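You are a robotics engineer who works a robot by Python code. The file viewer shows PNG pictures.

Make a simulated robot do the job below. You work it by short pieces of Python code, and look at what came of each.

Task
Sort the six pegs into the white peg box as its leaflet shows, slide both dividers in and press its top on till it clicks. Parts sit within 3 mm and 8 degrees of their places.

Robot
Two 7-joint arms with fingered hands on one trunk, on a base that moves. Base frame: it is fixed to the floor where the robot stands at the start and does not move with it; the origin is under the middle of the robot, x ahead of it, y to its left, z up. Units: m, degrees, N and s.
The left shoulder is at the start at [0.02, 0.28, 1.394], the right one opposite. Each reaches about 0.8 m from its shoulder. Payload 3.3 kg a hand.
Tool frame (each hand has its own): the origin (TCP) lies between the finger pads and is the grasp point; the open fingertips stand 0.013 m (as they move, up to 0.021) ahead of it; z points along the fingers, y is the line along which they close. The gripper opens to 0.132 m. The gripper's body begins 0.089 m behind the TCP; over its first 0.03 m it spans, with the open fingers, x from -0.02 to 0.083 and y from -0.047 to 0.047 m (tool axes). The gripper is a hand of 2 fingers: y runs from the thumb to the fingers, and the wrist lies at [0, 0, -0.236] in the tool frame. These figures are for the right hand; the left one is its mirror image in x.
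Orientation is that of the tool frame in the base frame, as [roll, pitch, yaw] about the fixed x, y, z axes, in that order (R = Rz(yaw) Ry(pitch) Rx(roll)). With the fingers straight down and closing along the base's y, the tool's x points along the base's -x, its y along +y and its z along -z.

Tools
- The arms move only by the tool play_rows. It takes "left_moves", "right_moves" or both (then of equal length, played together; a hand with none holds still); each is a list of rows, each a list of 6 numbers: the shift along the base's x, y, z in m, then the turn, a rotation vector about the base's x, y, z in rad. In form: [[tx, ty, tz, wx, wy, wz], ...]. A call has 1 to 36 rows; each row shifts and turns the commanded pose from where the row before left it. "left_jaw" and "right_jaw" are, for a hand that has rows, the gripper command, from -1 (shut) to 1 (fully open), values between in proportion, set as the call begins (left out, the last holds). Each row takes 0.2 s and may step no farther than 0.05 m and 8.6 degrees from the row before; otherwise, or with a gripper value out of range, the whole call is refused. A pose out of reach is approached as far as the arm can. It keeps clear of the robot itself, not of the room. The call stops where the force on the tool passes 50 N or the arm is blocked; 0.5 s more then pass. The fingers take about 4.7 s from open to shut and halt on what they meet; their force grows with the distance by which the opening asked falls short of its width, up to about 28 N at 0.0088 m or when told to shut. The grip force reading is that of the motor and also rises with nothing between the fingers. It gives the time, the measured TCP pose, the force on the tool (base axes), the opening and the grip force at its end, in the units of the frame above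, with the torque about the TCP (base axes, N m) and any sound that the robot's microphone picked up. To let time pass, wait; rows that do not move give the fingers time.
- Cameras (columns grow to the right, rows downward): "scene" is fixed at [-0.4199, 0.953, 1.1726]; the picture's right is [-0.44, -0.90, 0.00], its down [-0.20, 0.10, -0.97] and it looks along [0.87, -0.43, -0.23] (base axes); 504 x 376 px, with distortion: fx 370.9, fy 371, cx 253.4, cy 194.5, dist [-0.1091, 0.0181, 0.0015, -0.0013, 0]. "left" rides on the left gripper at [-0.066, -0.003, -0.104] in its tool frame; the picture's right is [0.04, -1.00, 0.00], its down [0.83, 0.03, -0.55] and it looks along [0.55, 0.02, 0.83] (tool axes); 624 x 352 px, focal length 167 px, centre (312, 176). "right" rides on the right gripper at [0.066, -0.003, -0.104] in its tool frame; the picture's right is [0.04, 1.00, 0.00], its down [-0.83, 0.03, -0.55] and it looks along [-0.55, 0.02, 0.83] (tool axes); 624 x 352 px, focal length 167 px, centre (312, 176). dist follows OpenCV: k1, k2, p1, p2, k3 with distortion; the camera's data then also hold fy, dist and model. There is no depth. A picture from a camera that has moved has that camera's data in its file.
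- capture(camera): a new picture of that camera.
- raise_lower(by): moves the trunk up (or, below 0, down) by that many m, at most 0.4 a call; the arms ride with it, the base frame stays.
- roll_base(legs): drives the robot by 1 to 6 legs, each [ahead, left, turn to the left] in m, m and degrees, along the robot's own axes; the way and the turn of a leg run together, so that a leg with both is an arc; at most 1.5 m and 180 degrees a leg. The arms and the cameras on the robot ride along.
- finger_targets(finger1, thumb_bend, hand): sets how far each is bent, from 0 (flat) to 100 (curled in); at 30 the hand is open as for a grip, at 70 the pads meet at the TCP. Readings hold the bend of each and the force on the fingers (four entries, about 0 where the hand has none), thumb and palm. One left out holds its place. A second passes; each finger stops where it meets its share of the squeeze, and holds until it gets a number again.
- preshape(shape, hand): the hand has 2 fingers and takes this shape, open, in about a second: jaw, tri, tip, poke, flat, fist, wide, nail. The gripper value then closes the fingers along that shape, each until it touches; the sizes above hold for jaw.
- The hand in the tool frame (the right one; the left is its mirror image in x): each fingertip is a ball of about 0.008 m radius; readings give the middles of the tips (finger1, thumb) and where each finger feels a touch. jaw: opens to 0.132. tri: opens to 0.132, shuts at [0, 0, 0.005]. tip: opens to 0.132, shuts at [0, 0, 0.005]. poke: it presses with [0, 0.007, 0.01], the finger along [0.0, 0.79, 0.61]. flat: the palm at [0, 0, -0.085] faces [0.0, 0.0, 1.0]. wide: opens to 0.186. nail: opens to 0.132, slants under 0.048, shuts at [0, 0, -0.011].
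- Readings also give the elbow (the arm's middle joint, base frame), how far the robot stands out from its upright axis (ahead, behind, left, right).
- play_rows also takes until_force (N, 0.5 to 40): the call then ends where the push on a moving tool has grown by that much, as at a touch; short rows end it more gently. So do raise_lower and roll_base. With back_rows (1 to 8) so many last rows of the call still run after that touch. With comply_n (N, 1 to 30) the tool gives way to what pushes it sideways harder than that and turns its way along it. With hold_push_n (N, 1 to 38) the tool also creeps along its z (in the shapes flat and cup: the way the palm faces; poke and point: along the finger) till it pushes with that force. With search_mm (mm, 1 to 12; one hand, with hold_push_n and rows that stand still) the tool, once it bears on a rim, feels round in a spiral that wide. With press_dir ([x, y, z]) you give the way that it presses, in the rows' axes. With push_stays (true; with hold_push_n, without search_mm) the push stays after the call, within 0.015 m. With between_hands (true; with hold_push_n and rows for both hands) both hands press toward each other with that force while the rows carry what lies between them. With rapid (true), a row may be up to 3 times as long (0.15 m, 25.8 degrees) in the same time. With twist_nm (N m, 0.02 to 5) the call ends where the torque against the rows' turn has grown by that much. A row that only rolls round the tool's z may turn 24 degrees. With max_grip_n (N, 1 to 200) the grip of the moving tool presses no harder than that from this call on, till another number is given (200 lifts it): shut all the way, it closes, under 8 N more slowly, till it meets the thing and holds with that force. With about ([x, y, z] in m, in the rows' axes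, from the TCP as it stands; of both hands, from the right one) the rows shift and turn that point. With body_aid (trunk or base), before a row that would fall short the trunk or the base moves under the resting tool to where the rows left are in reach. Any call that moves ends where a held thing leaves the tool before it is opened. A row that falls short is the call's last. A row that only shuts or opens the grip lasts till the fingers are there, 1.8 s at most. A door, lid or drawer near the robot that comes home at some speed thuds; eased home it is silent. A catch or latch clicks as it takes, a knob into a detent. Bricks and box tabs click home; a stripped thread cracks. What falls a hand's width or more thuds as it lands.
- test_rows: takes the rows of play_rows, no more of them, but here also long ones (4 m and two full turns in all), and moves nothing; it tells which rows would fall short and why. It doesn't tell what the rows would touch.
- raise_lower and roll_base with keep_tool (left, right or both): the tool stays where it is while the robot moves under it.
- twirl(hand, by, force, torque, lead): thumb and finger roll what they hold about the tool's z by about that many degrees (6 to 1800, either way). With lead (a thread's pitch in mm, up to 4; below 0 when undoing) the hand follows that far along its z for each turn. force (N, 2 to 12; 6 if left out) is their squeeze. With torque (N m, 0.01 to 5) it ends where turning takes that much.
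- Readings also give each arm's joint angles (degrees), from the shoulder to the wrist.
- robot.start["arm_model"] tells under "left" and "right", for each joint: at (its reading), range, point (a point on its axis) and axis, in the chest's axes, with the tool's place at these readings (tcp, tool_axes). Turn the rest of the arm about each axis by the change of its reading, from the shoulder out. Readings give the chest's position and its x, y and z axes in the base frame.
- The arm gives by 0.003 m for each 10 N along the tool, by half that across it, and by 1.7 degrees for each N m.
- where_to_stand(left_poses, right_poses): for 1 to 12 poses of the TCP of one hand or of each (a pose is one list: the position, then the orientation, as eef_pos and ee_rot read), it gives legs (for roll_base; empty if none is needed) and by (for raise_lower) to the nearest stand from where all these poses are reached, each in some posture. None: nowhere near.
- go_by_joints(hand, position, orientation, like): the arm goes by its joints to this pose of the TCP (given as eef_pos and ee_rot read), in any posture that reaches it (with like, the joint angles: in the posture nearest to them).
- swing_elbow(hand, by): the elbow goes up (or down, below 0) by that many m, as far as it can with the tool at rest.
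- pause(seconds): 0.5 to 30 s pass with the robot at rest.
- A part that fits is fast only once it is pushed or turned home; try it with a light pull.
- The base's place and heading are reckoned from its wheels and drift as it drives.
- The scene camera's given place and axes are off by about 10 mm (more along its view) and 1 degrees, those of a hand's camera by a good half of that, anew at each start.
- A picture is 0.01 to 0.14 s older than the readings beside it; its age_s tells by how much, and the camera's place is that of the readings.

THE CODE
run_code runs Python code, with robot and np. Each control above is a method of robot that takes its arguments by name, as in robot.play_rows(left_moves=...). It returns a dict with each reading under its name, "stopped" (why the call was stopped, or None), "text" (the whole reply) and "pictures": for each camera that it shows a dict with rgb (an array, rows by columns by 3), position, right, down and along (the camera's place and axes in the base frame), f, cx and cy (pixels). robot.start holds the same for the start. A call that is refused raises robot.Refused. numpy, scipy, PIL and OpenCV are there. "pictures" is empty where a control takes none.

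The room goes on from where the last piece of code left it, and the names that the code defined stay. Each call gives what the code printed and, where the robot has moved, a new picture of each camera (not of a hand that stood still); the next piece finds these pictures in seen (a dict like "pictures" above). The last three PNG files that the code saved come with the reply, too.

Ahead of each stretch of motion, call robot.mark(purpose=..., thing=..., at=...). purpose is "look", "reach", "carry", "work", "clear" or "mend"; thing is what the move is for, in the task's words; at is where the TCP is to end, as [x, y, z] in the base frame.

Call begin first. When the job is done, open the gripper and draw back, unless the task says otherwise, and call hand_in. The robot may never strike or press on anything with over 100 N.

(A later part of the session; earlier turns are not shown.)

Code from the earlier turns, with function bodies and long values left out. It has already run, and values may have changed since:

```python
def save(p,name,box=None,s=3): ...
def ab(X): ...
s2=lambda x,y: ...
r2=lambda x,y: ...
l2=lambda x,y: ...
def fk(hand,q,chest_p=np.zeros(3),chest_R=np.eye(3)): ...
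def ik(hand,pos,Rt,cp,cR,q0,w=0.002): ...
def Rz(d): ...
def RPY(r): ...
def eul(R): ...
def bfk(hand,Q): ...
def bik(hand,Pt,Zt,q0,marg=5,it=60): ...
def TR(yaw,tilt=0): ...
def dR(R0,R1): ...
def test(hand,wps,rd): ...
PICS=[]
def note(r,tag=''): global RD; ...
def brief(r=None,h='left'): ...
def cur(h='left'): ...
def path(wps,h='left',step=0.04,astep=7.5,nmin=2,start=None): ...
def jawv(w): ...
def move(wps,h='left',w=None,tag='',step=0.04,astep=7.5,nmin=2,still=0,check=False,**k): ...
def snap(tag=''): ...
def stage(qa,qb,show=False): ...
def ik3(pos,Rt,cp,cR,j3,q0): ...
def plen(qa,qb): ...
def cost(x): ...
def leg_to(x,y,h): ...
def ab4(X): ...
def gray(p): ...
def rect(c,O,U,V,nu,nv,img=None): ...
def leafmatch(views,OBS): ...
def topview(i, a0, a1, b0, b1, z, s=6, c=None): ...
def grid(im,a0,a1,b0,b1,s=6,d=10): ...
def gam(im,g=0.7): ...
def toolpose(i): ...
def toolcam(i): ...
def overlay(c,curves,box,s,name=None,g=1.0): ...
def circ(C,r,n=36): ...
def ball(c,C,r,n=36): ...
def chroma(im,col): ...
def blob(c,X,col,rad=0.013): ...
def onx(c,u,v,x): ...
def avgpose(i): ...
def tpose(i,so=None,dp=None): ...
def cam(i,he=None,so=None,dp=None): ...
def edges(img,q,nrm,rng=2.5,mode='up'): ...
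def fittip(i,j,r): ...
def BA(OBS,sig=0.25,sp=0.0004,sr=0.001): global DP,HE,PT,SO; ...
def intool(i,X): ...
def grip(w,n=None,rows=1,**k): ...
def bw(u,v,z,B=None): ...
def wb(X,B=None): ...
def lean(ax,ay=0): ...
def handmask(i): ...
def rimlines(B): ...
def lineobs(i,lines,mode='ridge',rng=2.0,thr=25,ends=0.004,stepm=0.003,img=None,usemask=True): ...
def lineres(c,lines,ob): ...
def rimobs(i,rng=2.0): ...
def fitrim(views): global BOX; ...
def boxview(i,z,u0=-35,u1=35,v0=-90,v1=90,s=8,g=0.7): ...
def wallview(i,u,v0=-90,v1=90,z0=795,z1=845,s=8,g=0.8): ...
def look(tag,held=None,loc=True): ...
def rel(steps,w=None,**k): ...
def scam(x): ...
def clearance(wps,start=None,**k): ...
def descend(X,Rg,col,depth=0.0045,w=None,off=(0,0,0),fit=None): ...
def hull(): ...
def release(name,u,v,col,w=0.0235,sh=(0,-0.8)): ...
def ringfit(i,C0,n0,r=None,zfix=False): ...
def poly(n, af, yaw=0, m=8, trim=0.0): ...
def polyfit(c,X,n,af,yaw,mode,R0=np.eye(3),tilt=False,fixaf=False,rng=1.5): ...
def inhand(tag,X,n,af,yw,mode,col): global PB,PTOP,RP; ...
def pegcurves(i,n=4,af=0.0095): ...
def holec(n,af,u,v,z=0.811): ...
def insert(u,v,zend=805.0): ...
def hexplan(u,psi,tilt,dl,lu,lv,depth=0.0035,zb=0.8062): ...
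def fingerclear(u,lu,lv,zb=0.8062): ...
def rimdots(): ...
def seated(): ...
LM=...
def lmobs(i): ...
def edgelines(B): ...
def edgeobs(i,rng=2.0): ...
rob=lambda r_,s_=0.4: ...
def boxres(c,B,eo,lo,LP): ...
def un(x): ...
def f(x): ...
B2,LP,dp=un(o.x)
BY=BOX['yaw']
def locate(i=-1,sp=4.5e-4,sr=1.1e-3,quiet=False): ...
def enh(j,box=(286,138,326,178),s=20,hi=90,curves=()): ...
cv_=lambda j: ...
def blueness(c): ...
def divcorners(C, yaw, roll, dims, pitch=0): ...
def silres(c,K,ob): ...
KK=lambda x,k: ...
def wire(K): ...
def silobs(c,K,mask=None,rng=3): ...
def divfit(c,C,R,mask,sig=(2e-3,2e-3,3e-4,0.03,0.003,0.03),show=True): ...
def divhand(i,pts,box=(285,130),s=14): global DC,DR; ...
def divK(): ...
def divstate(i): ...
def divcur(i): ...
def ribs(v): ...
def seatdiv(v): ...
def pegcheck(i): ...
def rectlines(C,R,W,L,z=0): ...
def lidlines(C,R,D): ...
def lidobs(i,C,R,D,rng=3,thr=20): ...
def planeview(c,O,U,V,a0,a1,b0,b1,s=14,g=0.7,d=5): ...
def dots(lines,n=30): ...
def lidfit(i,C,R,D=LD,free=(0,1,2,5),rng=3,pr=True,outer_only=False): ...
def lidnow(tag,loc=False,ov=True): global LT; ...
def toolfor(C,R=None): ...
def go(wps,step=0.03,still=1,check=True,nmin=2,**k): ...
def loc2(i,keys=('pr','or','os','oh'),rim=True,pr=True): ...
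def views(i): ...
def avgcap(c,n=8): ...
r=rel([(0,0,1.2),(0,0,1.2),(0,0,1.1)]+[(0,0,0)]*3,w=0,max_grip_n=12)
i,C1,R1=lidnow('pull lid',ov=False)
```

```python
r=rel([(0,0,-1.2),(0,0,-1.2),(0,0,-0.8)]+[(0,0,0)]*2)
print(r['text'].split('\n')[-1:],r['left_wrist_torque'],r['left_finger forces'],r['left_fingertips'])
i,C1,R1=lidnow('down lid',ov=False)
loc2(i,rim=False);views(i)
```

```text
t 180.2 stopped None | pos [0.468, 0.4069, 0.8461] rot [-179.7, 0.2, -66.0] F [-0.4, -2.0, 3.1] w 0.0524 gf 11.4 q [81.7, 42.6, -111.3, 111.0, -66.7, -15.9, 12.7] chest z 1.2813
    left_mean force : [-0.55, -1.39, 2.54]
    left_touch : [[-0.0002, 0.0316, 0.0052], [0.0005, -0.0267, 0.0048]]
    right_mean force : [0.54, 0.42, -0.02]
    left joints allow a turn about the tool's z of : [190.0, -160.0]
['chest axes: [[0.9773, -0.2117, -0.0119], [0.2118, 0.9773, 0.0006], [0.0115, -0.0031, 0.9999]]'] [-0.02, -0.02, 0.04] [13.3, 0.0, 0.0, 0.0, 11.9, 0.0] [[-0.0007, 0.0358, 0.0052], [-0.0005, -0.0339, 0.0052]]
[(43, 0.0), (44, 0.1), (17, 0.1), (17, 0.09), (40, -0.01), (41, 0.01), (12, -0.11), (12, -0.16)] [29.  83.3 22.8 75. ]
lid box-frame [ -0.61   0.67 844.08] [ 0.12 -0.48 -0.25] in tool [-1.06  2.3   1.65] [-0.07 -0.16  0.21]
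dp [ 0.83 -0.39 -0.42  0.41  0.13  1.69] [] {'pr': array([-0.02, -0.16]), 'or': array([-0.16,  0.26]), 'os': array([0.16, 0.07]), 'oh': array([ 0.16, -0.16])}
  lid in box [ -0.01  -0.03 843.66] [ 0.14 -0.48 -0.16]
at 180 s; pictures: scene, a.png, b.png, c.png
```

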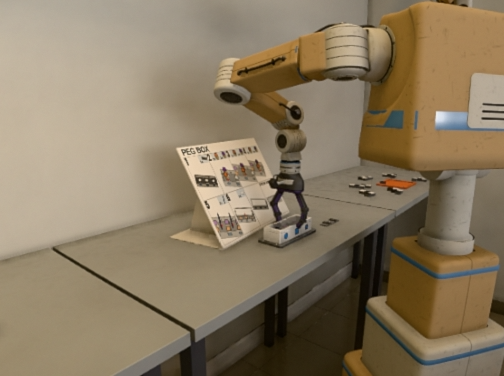

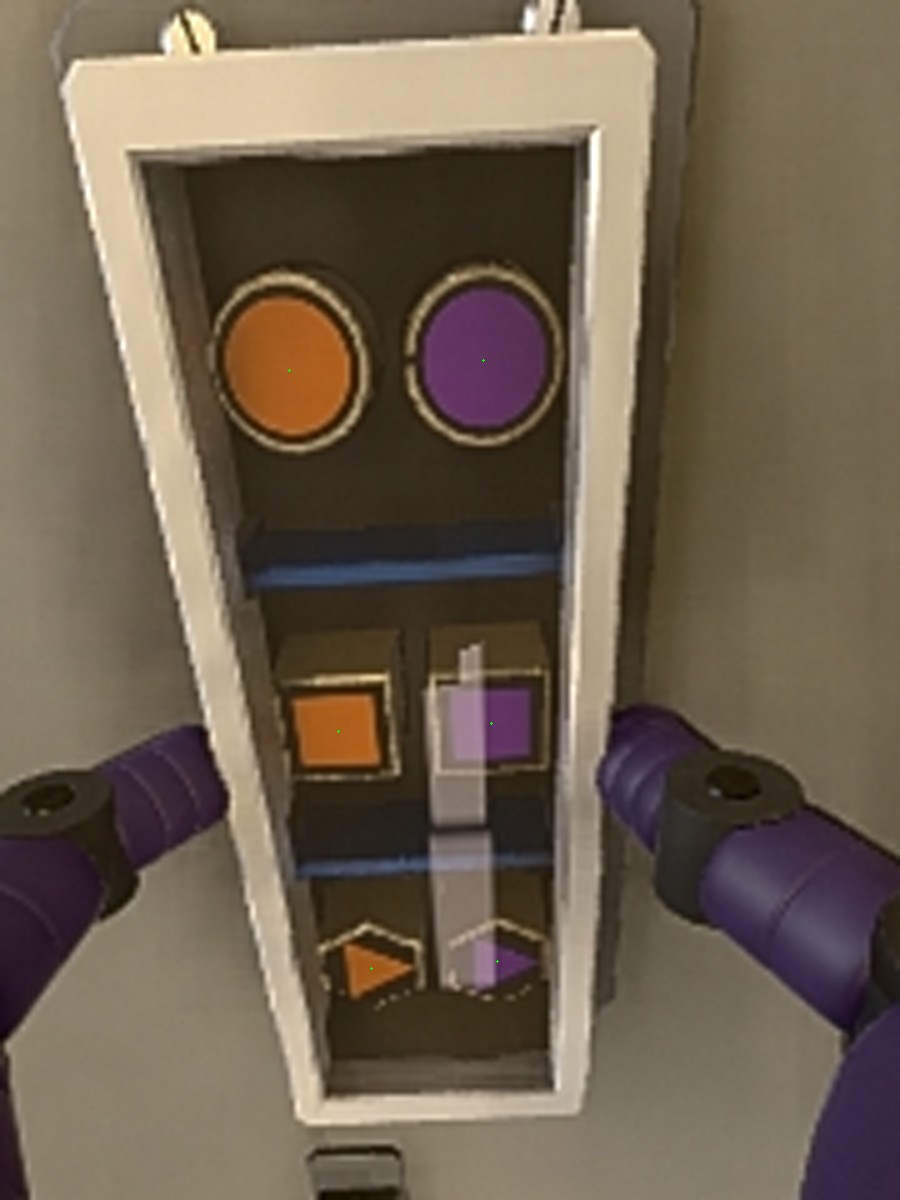

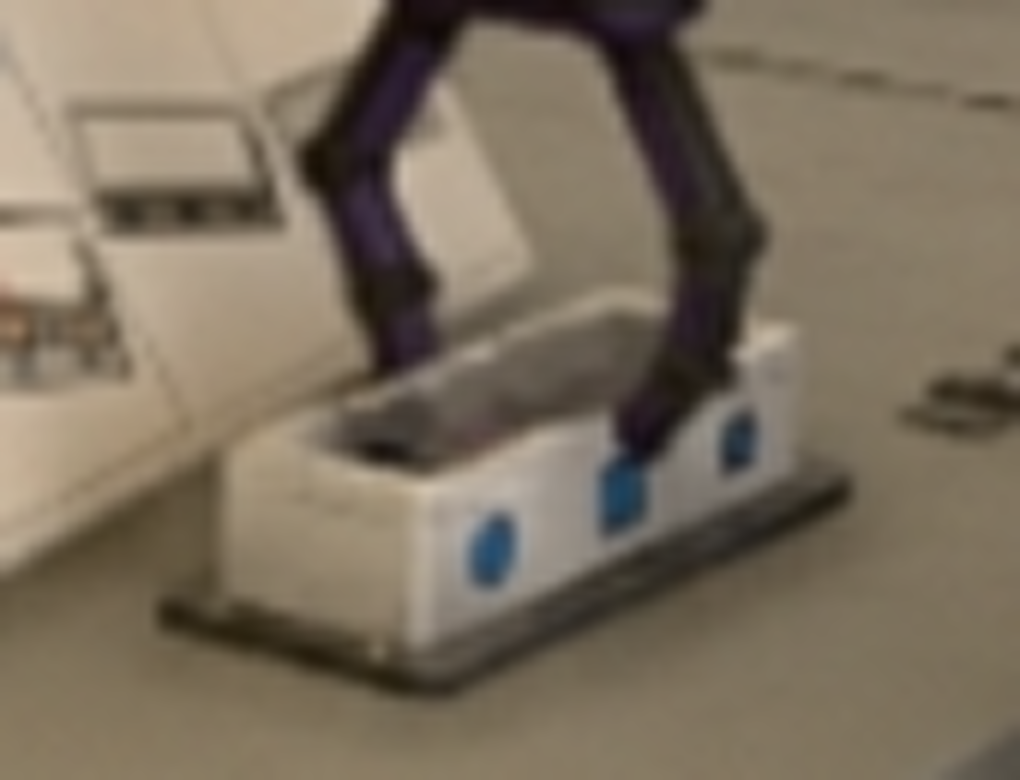

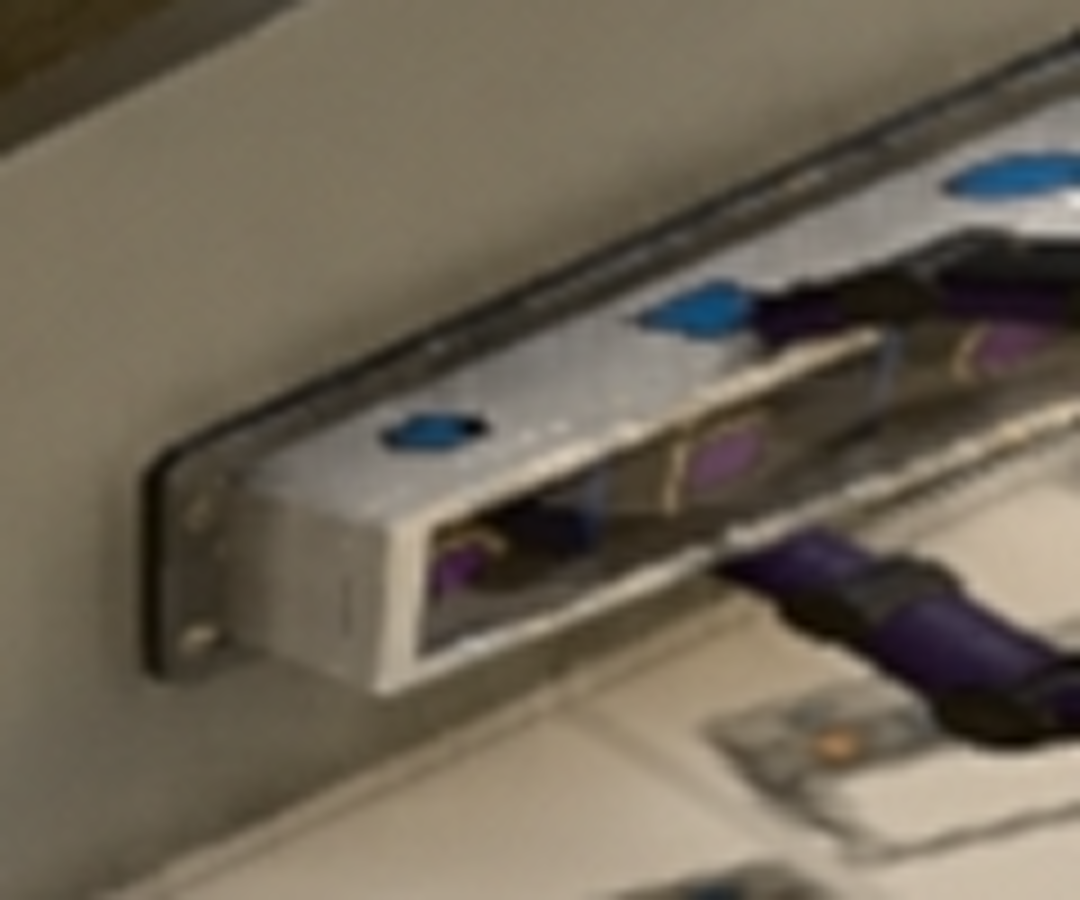

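```python
end=bw(-0.05,0.0,0.98)
robot.mark(purpose='clear',thing='peg box',at=end.round(4).tolist())
r=grip(0.072,rows=1)
assert r['left_grip_width']>0.066
p0,R0=cur()
wps=[(p0+[0,0,0.035],R0),(end,R0)]
print(clearance(wps))
r=move(wps,w=0.11,step=0.022,check=True,still=1)
i=look('final',loc=False)
loc2(i,rim=False,pr=False)
C,R,D=lidfit(i,bw(0,0,0.8436),Rz(BY),free=(0,1,2,5));print(wb(C),eul(Rz(-BY)@R))
for k in LP: print(k,(wb(blob(cam(i),bw(*LP[k]),LM[k][1],0.0115))-np.array(LP[k])*1000).round(1))
save(PICS[i]['pic'],'a.png',(290,50,420,190),8)
ps=robot.capture(camera='scene')['pictures']['scene'];pr=robot.capture(camera='right')['pictures']['right']
save(ps,'b.png',(160,125,360,270),6);save(pr,'c.png',(504,80,624,180),9)
```

```text
t 181.5 stopped None | pos [0.4676, 0.4059, 0.8433] rot [-179.7, 0.2, -65.9] F [-0.3, -0.2, -0.1] w 0.0723 gf 0.0 q [81.6, 42.5, -111.3, 110.9, -66.6, -16.1, 12.7] chest z 1.2812
    left_mean force : [0.04, -0.6, 1.25]
    right_mean force : [-0.16, 0.23, -0.13]
    left joints allow a turn about the tool's z of : [190.0, -160.0]
   tips [[-0.0002, 0.0439, 0.0052], [-0.0001, -0.0452, 0.0045]] [0.1, 0.0, 0.0, 0.0, 0.0, 0.1] [48.0, 48.0]
0.072
t 183.6 stopped None | pos [0.4205, 0.3857, 0.9816] rot [-179.7, 0.5, -65.8] F [-0.2, 0.0, 0.0] w 0.1094 gf 0.2 q [110.1, 39.3, -113.6, 137.5, -72.1, 2.3, 41.9] chest z 1.281
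    left joints allow a turn about the tool's z of : [210.0, -130.0]
  lid in box [-52.3    0.65 979.43] [ 0.3  -0.42 -0.13]
[(53, -0.8), (53, 0.1), (17, -0.3), (17, 0.2), (47, 0.12), (47, 0.19), (12, -0.18), (12, -0.08)] [29.  83.3 22.9 74.8]
[ -0.42   0.37 844.54] [ 0.          0.         -0.10080749]
pr [-0.1 -0.1 -0. ]
or [ 0.   0.2 -0. ]
ps [-0.4 -0.2  0. ]
os [-0.1  0.2  0. ]
ph [-0.6 -0.8  0. ]
oh [-0.1 -0.   0. ]
at 184 s; pictures: scene, left, a.png, b.png, c.png
```

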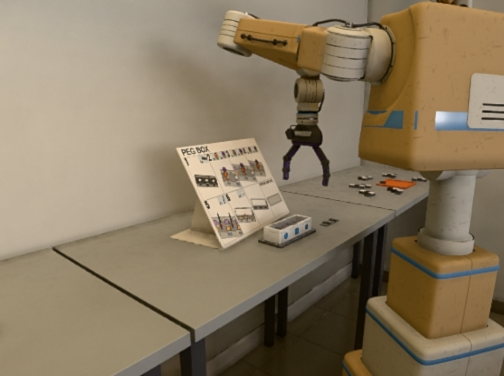

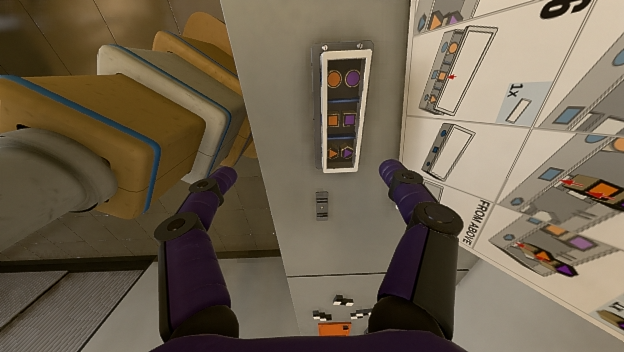

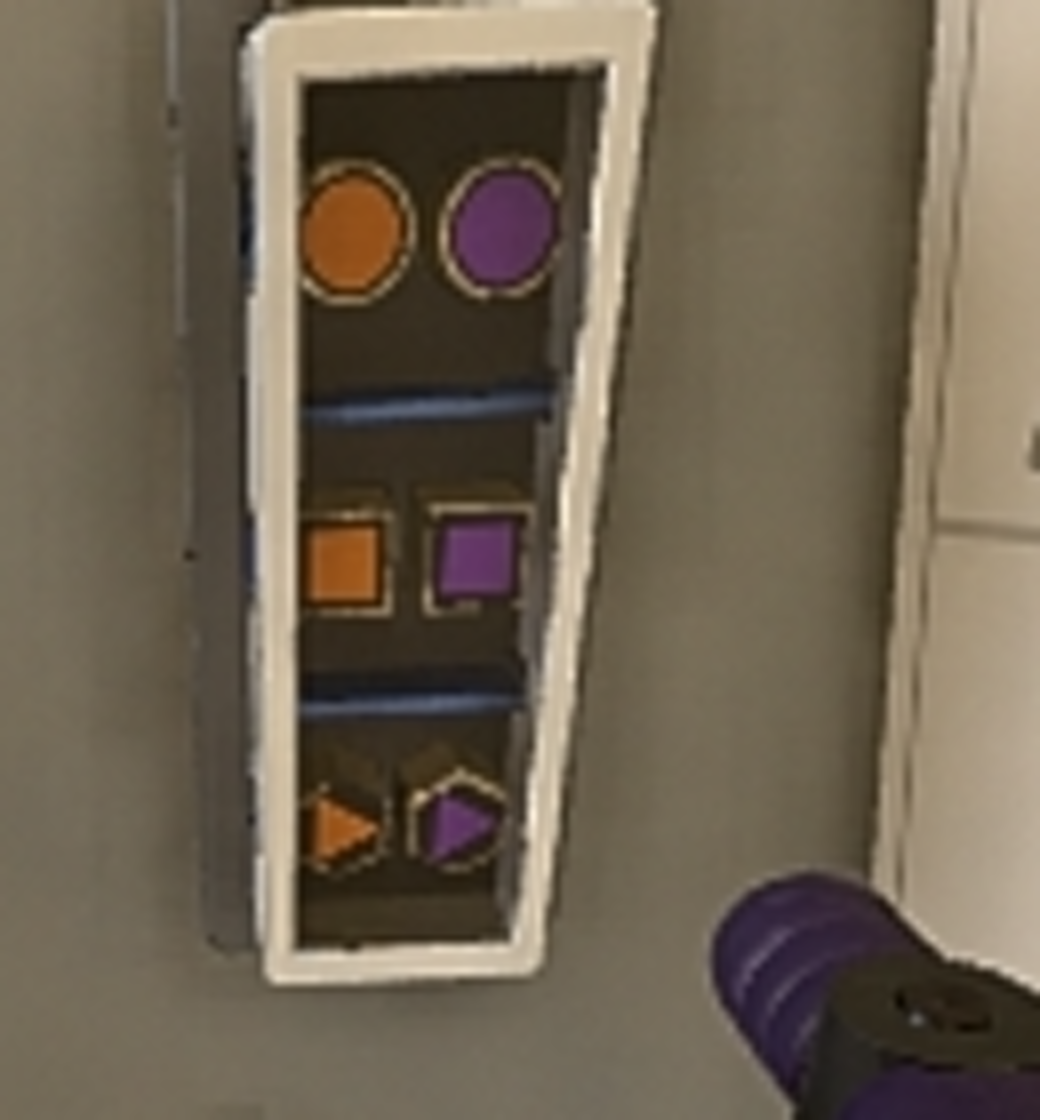

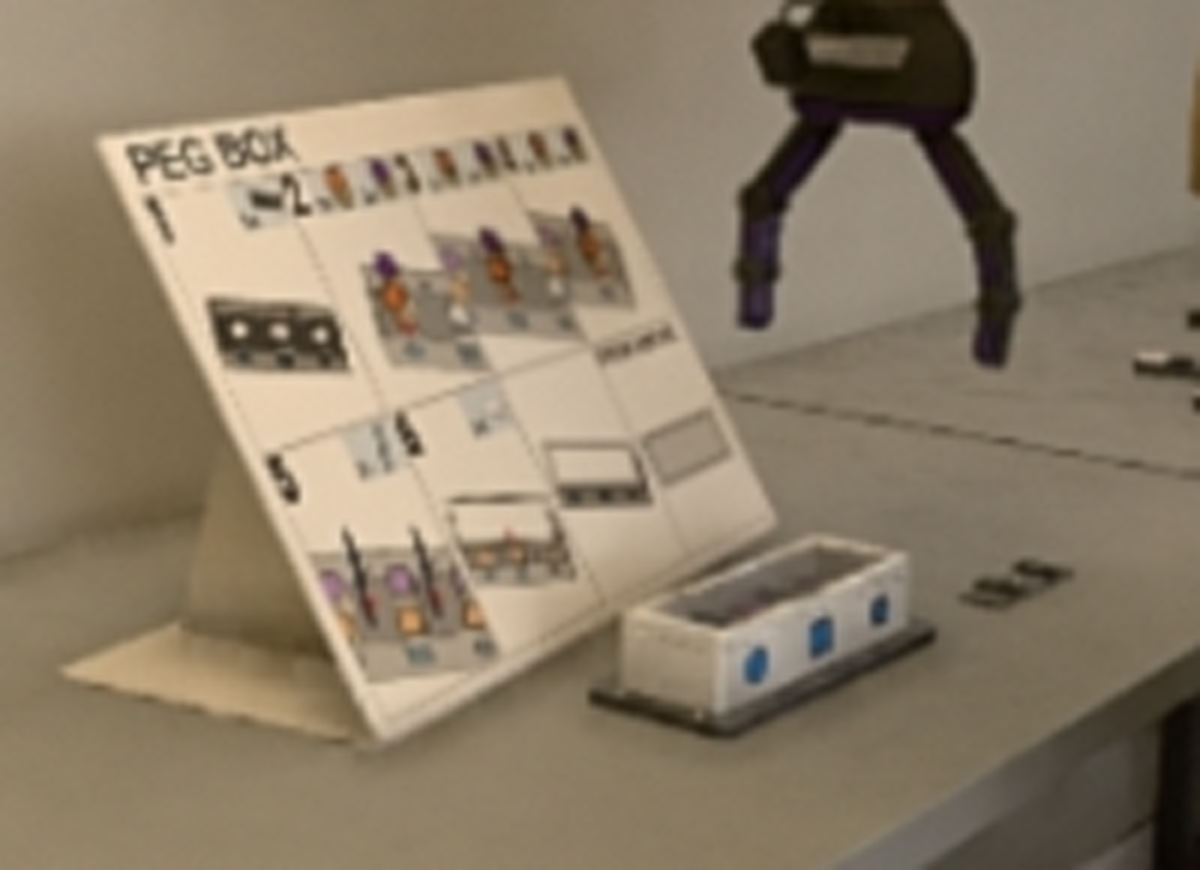

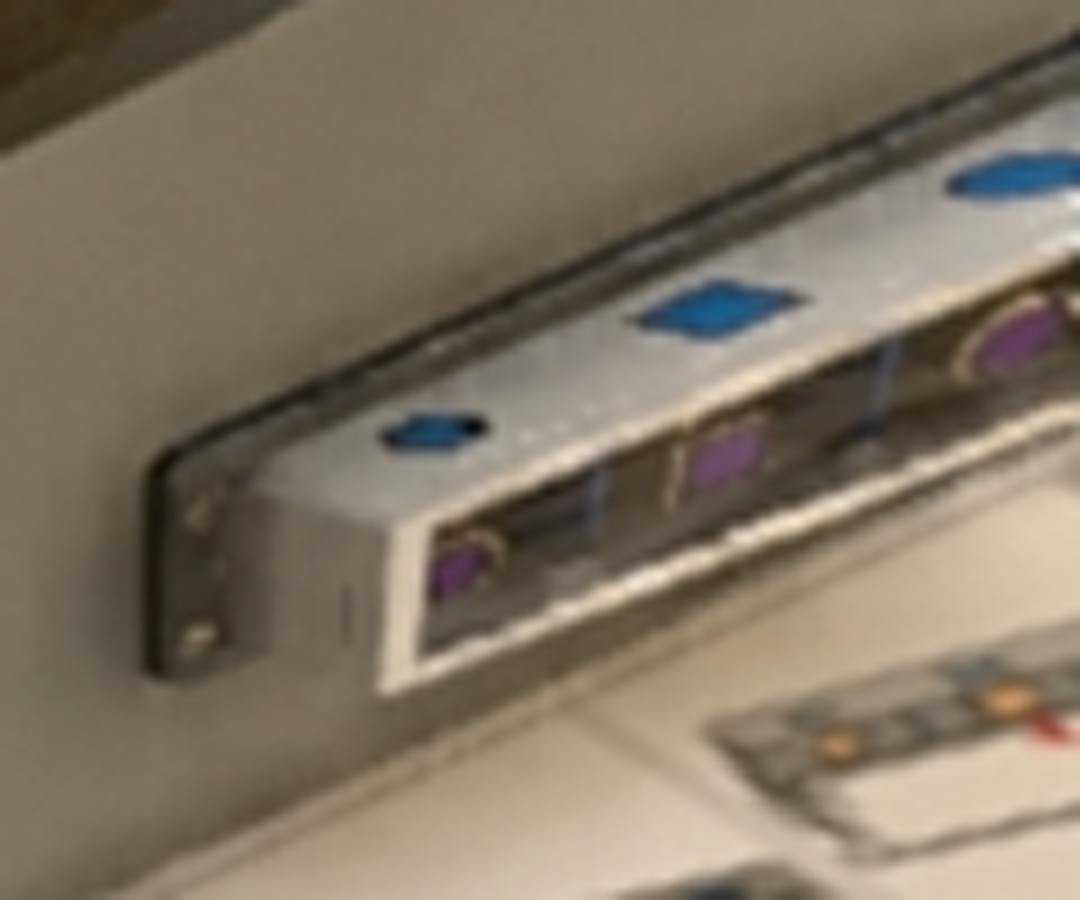

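Request:
hand_in()

```text
Handed in.
```

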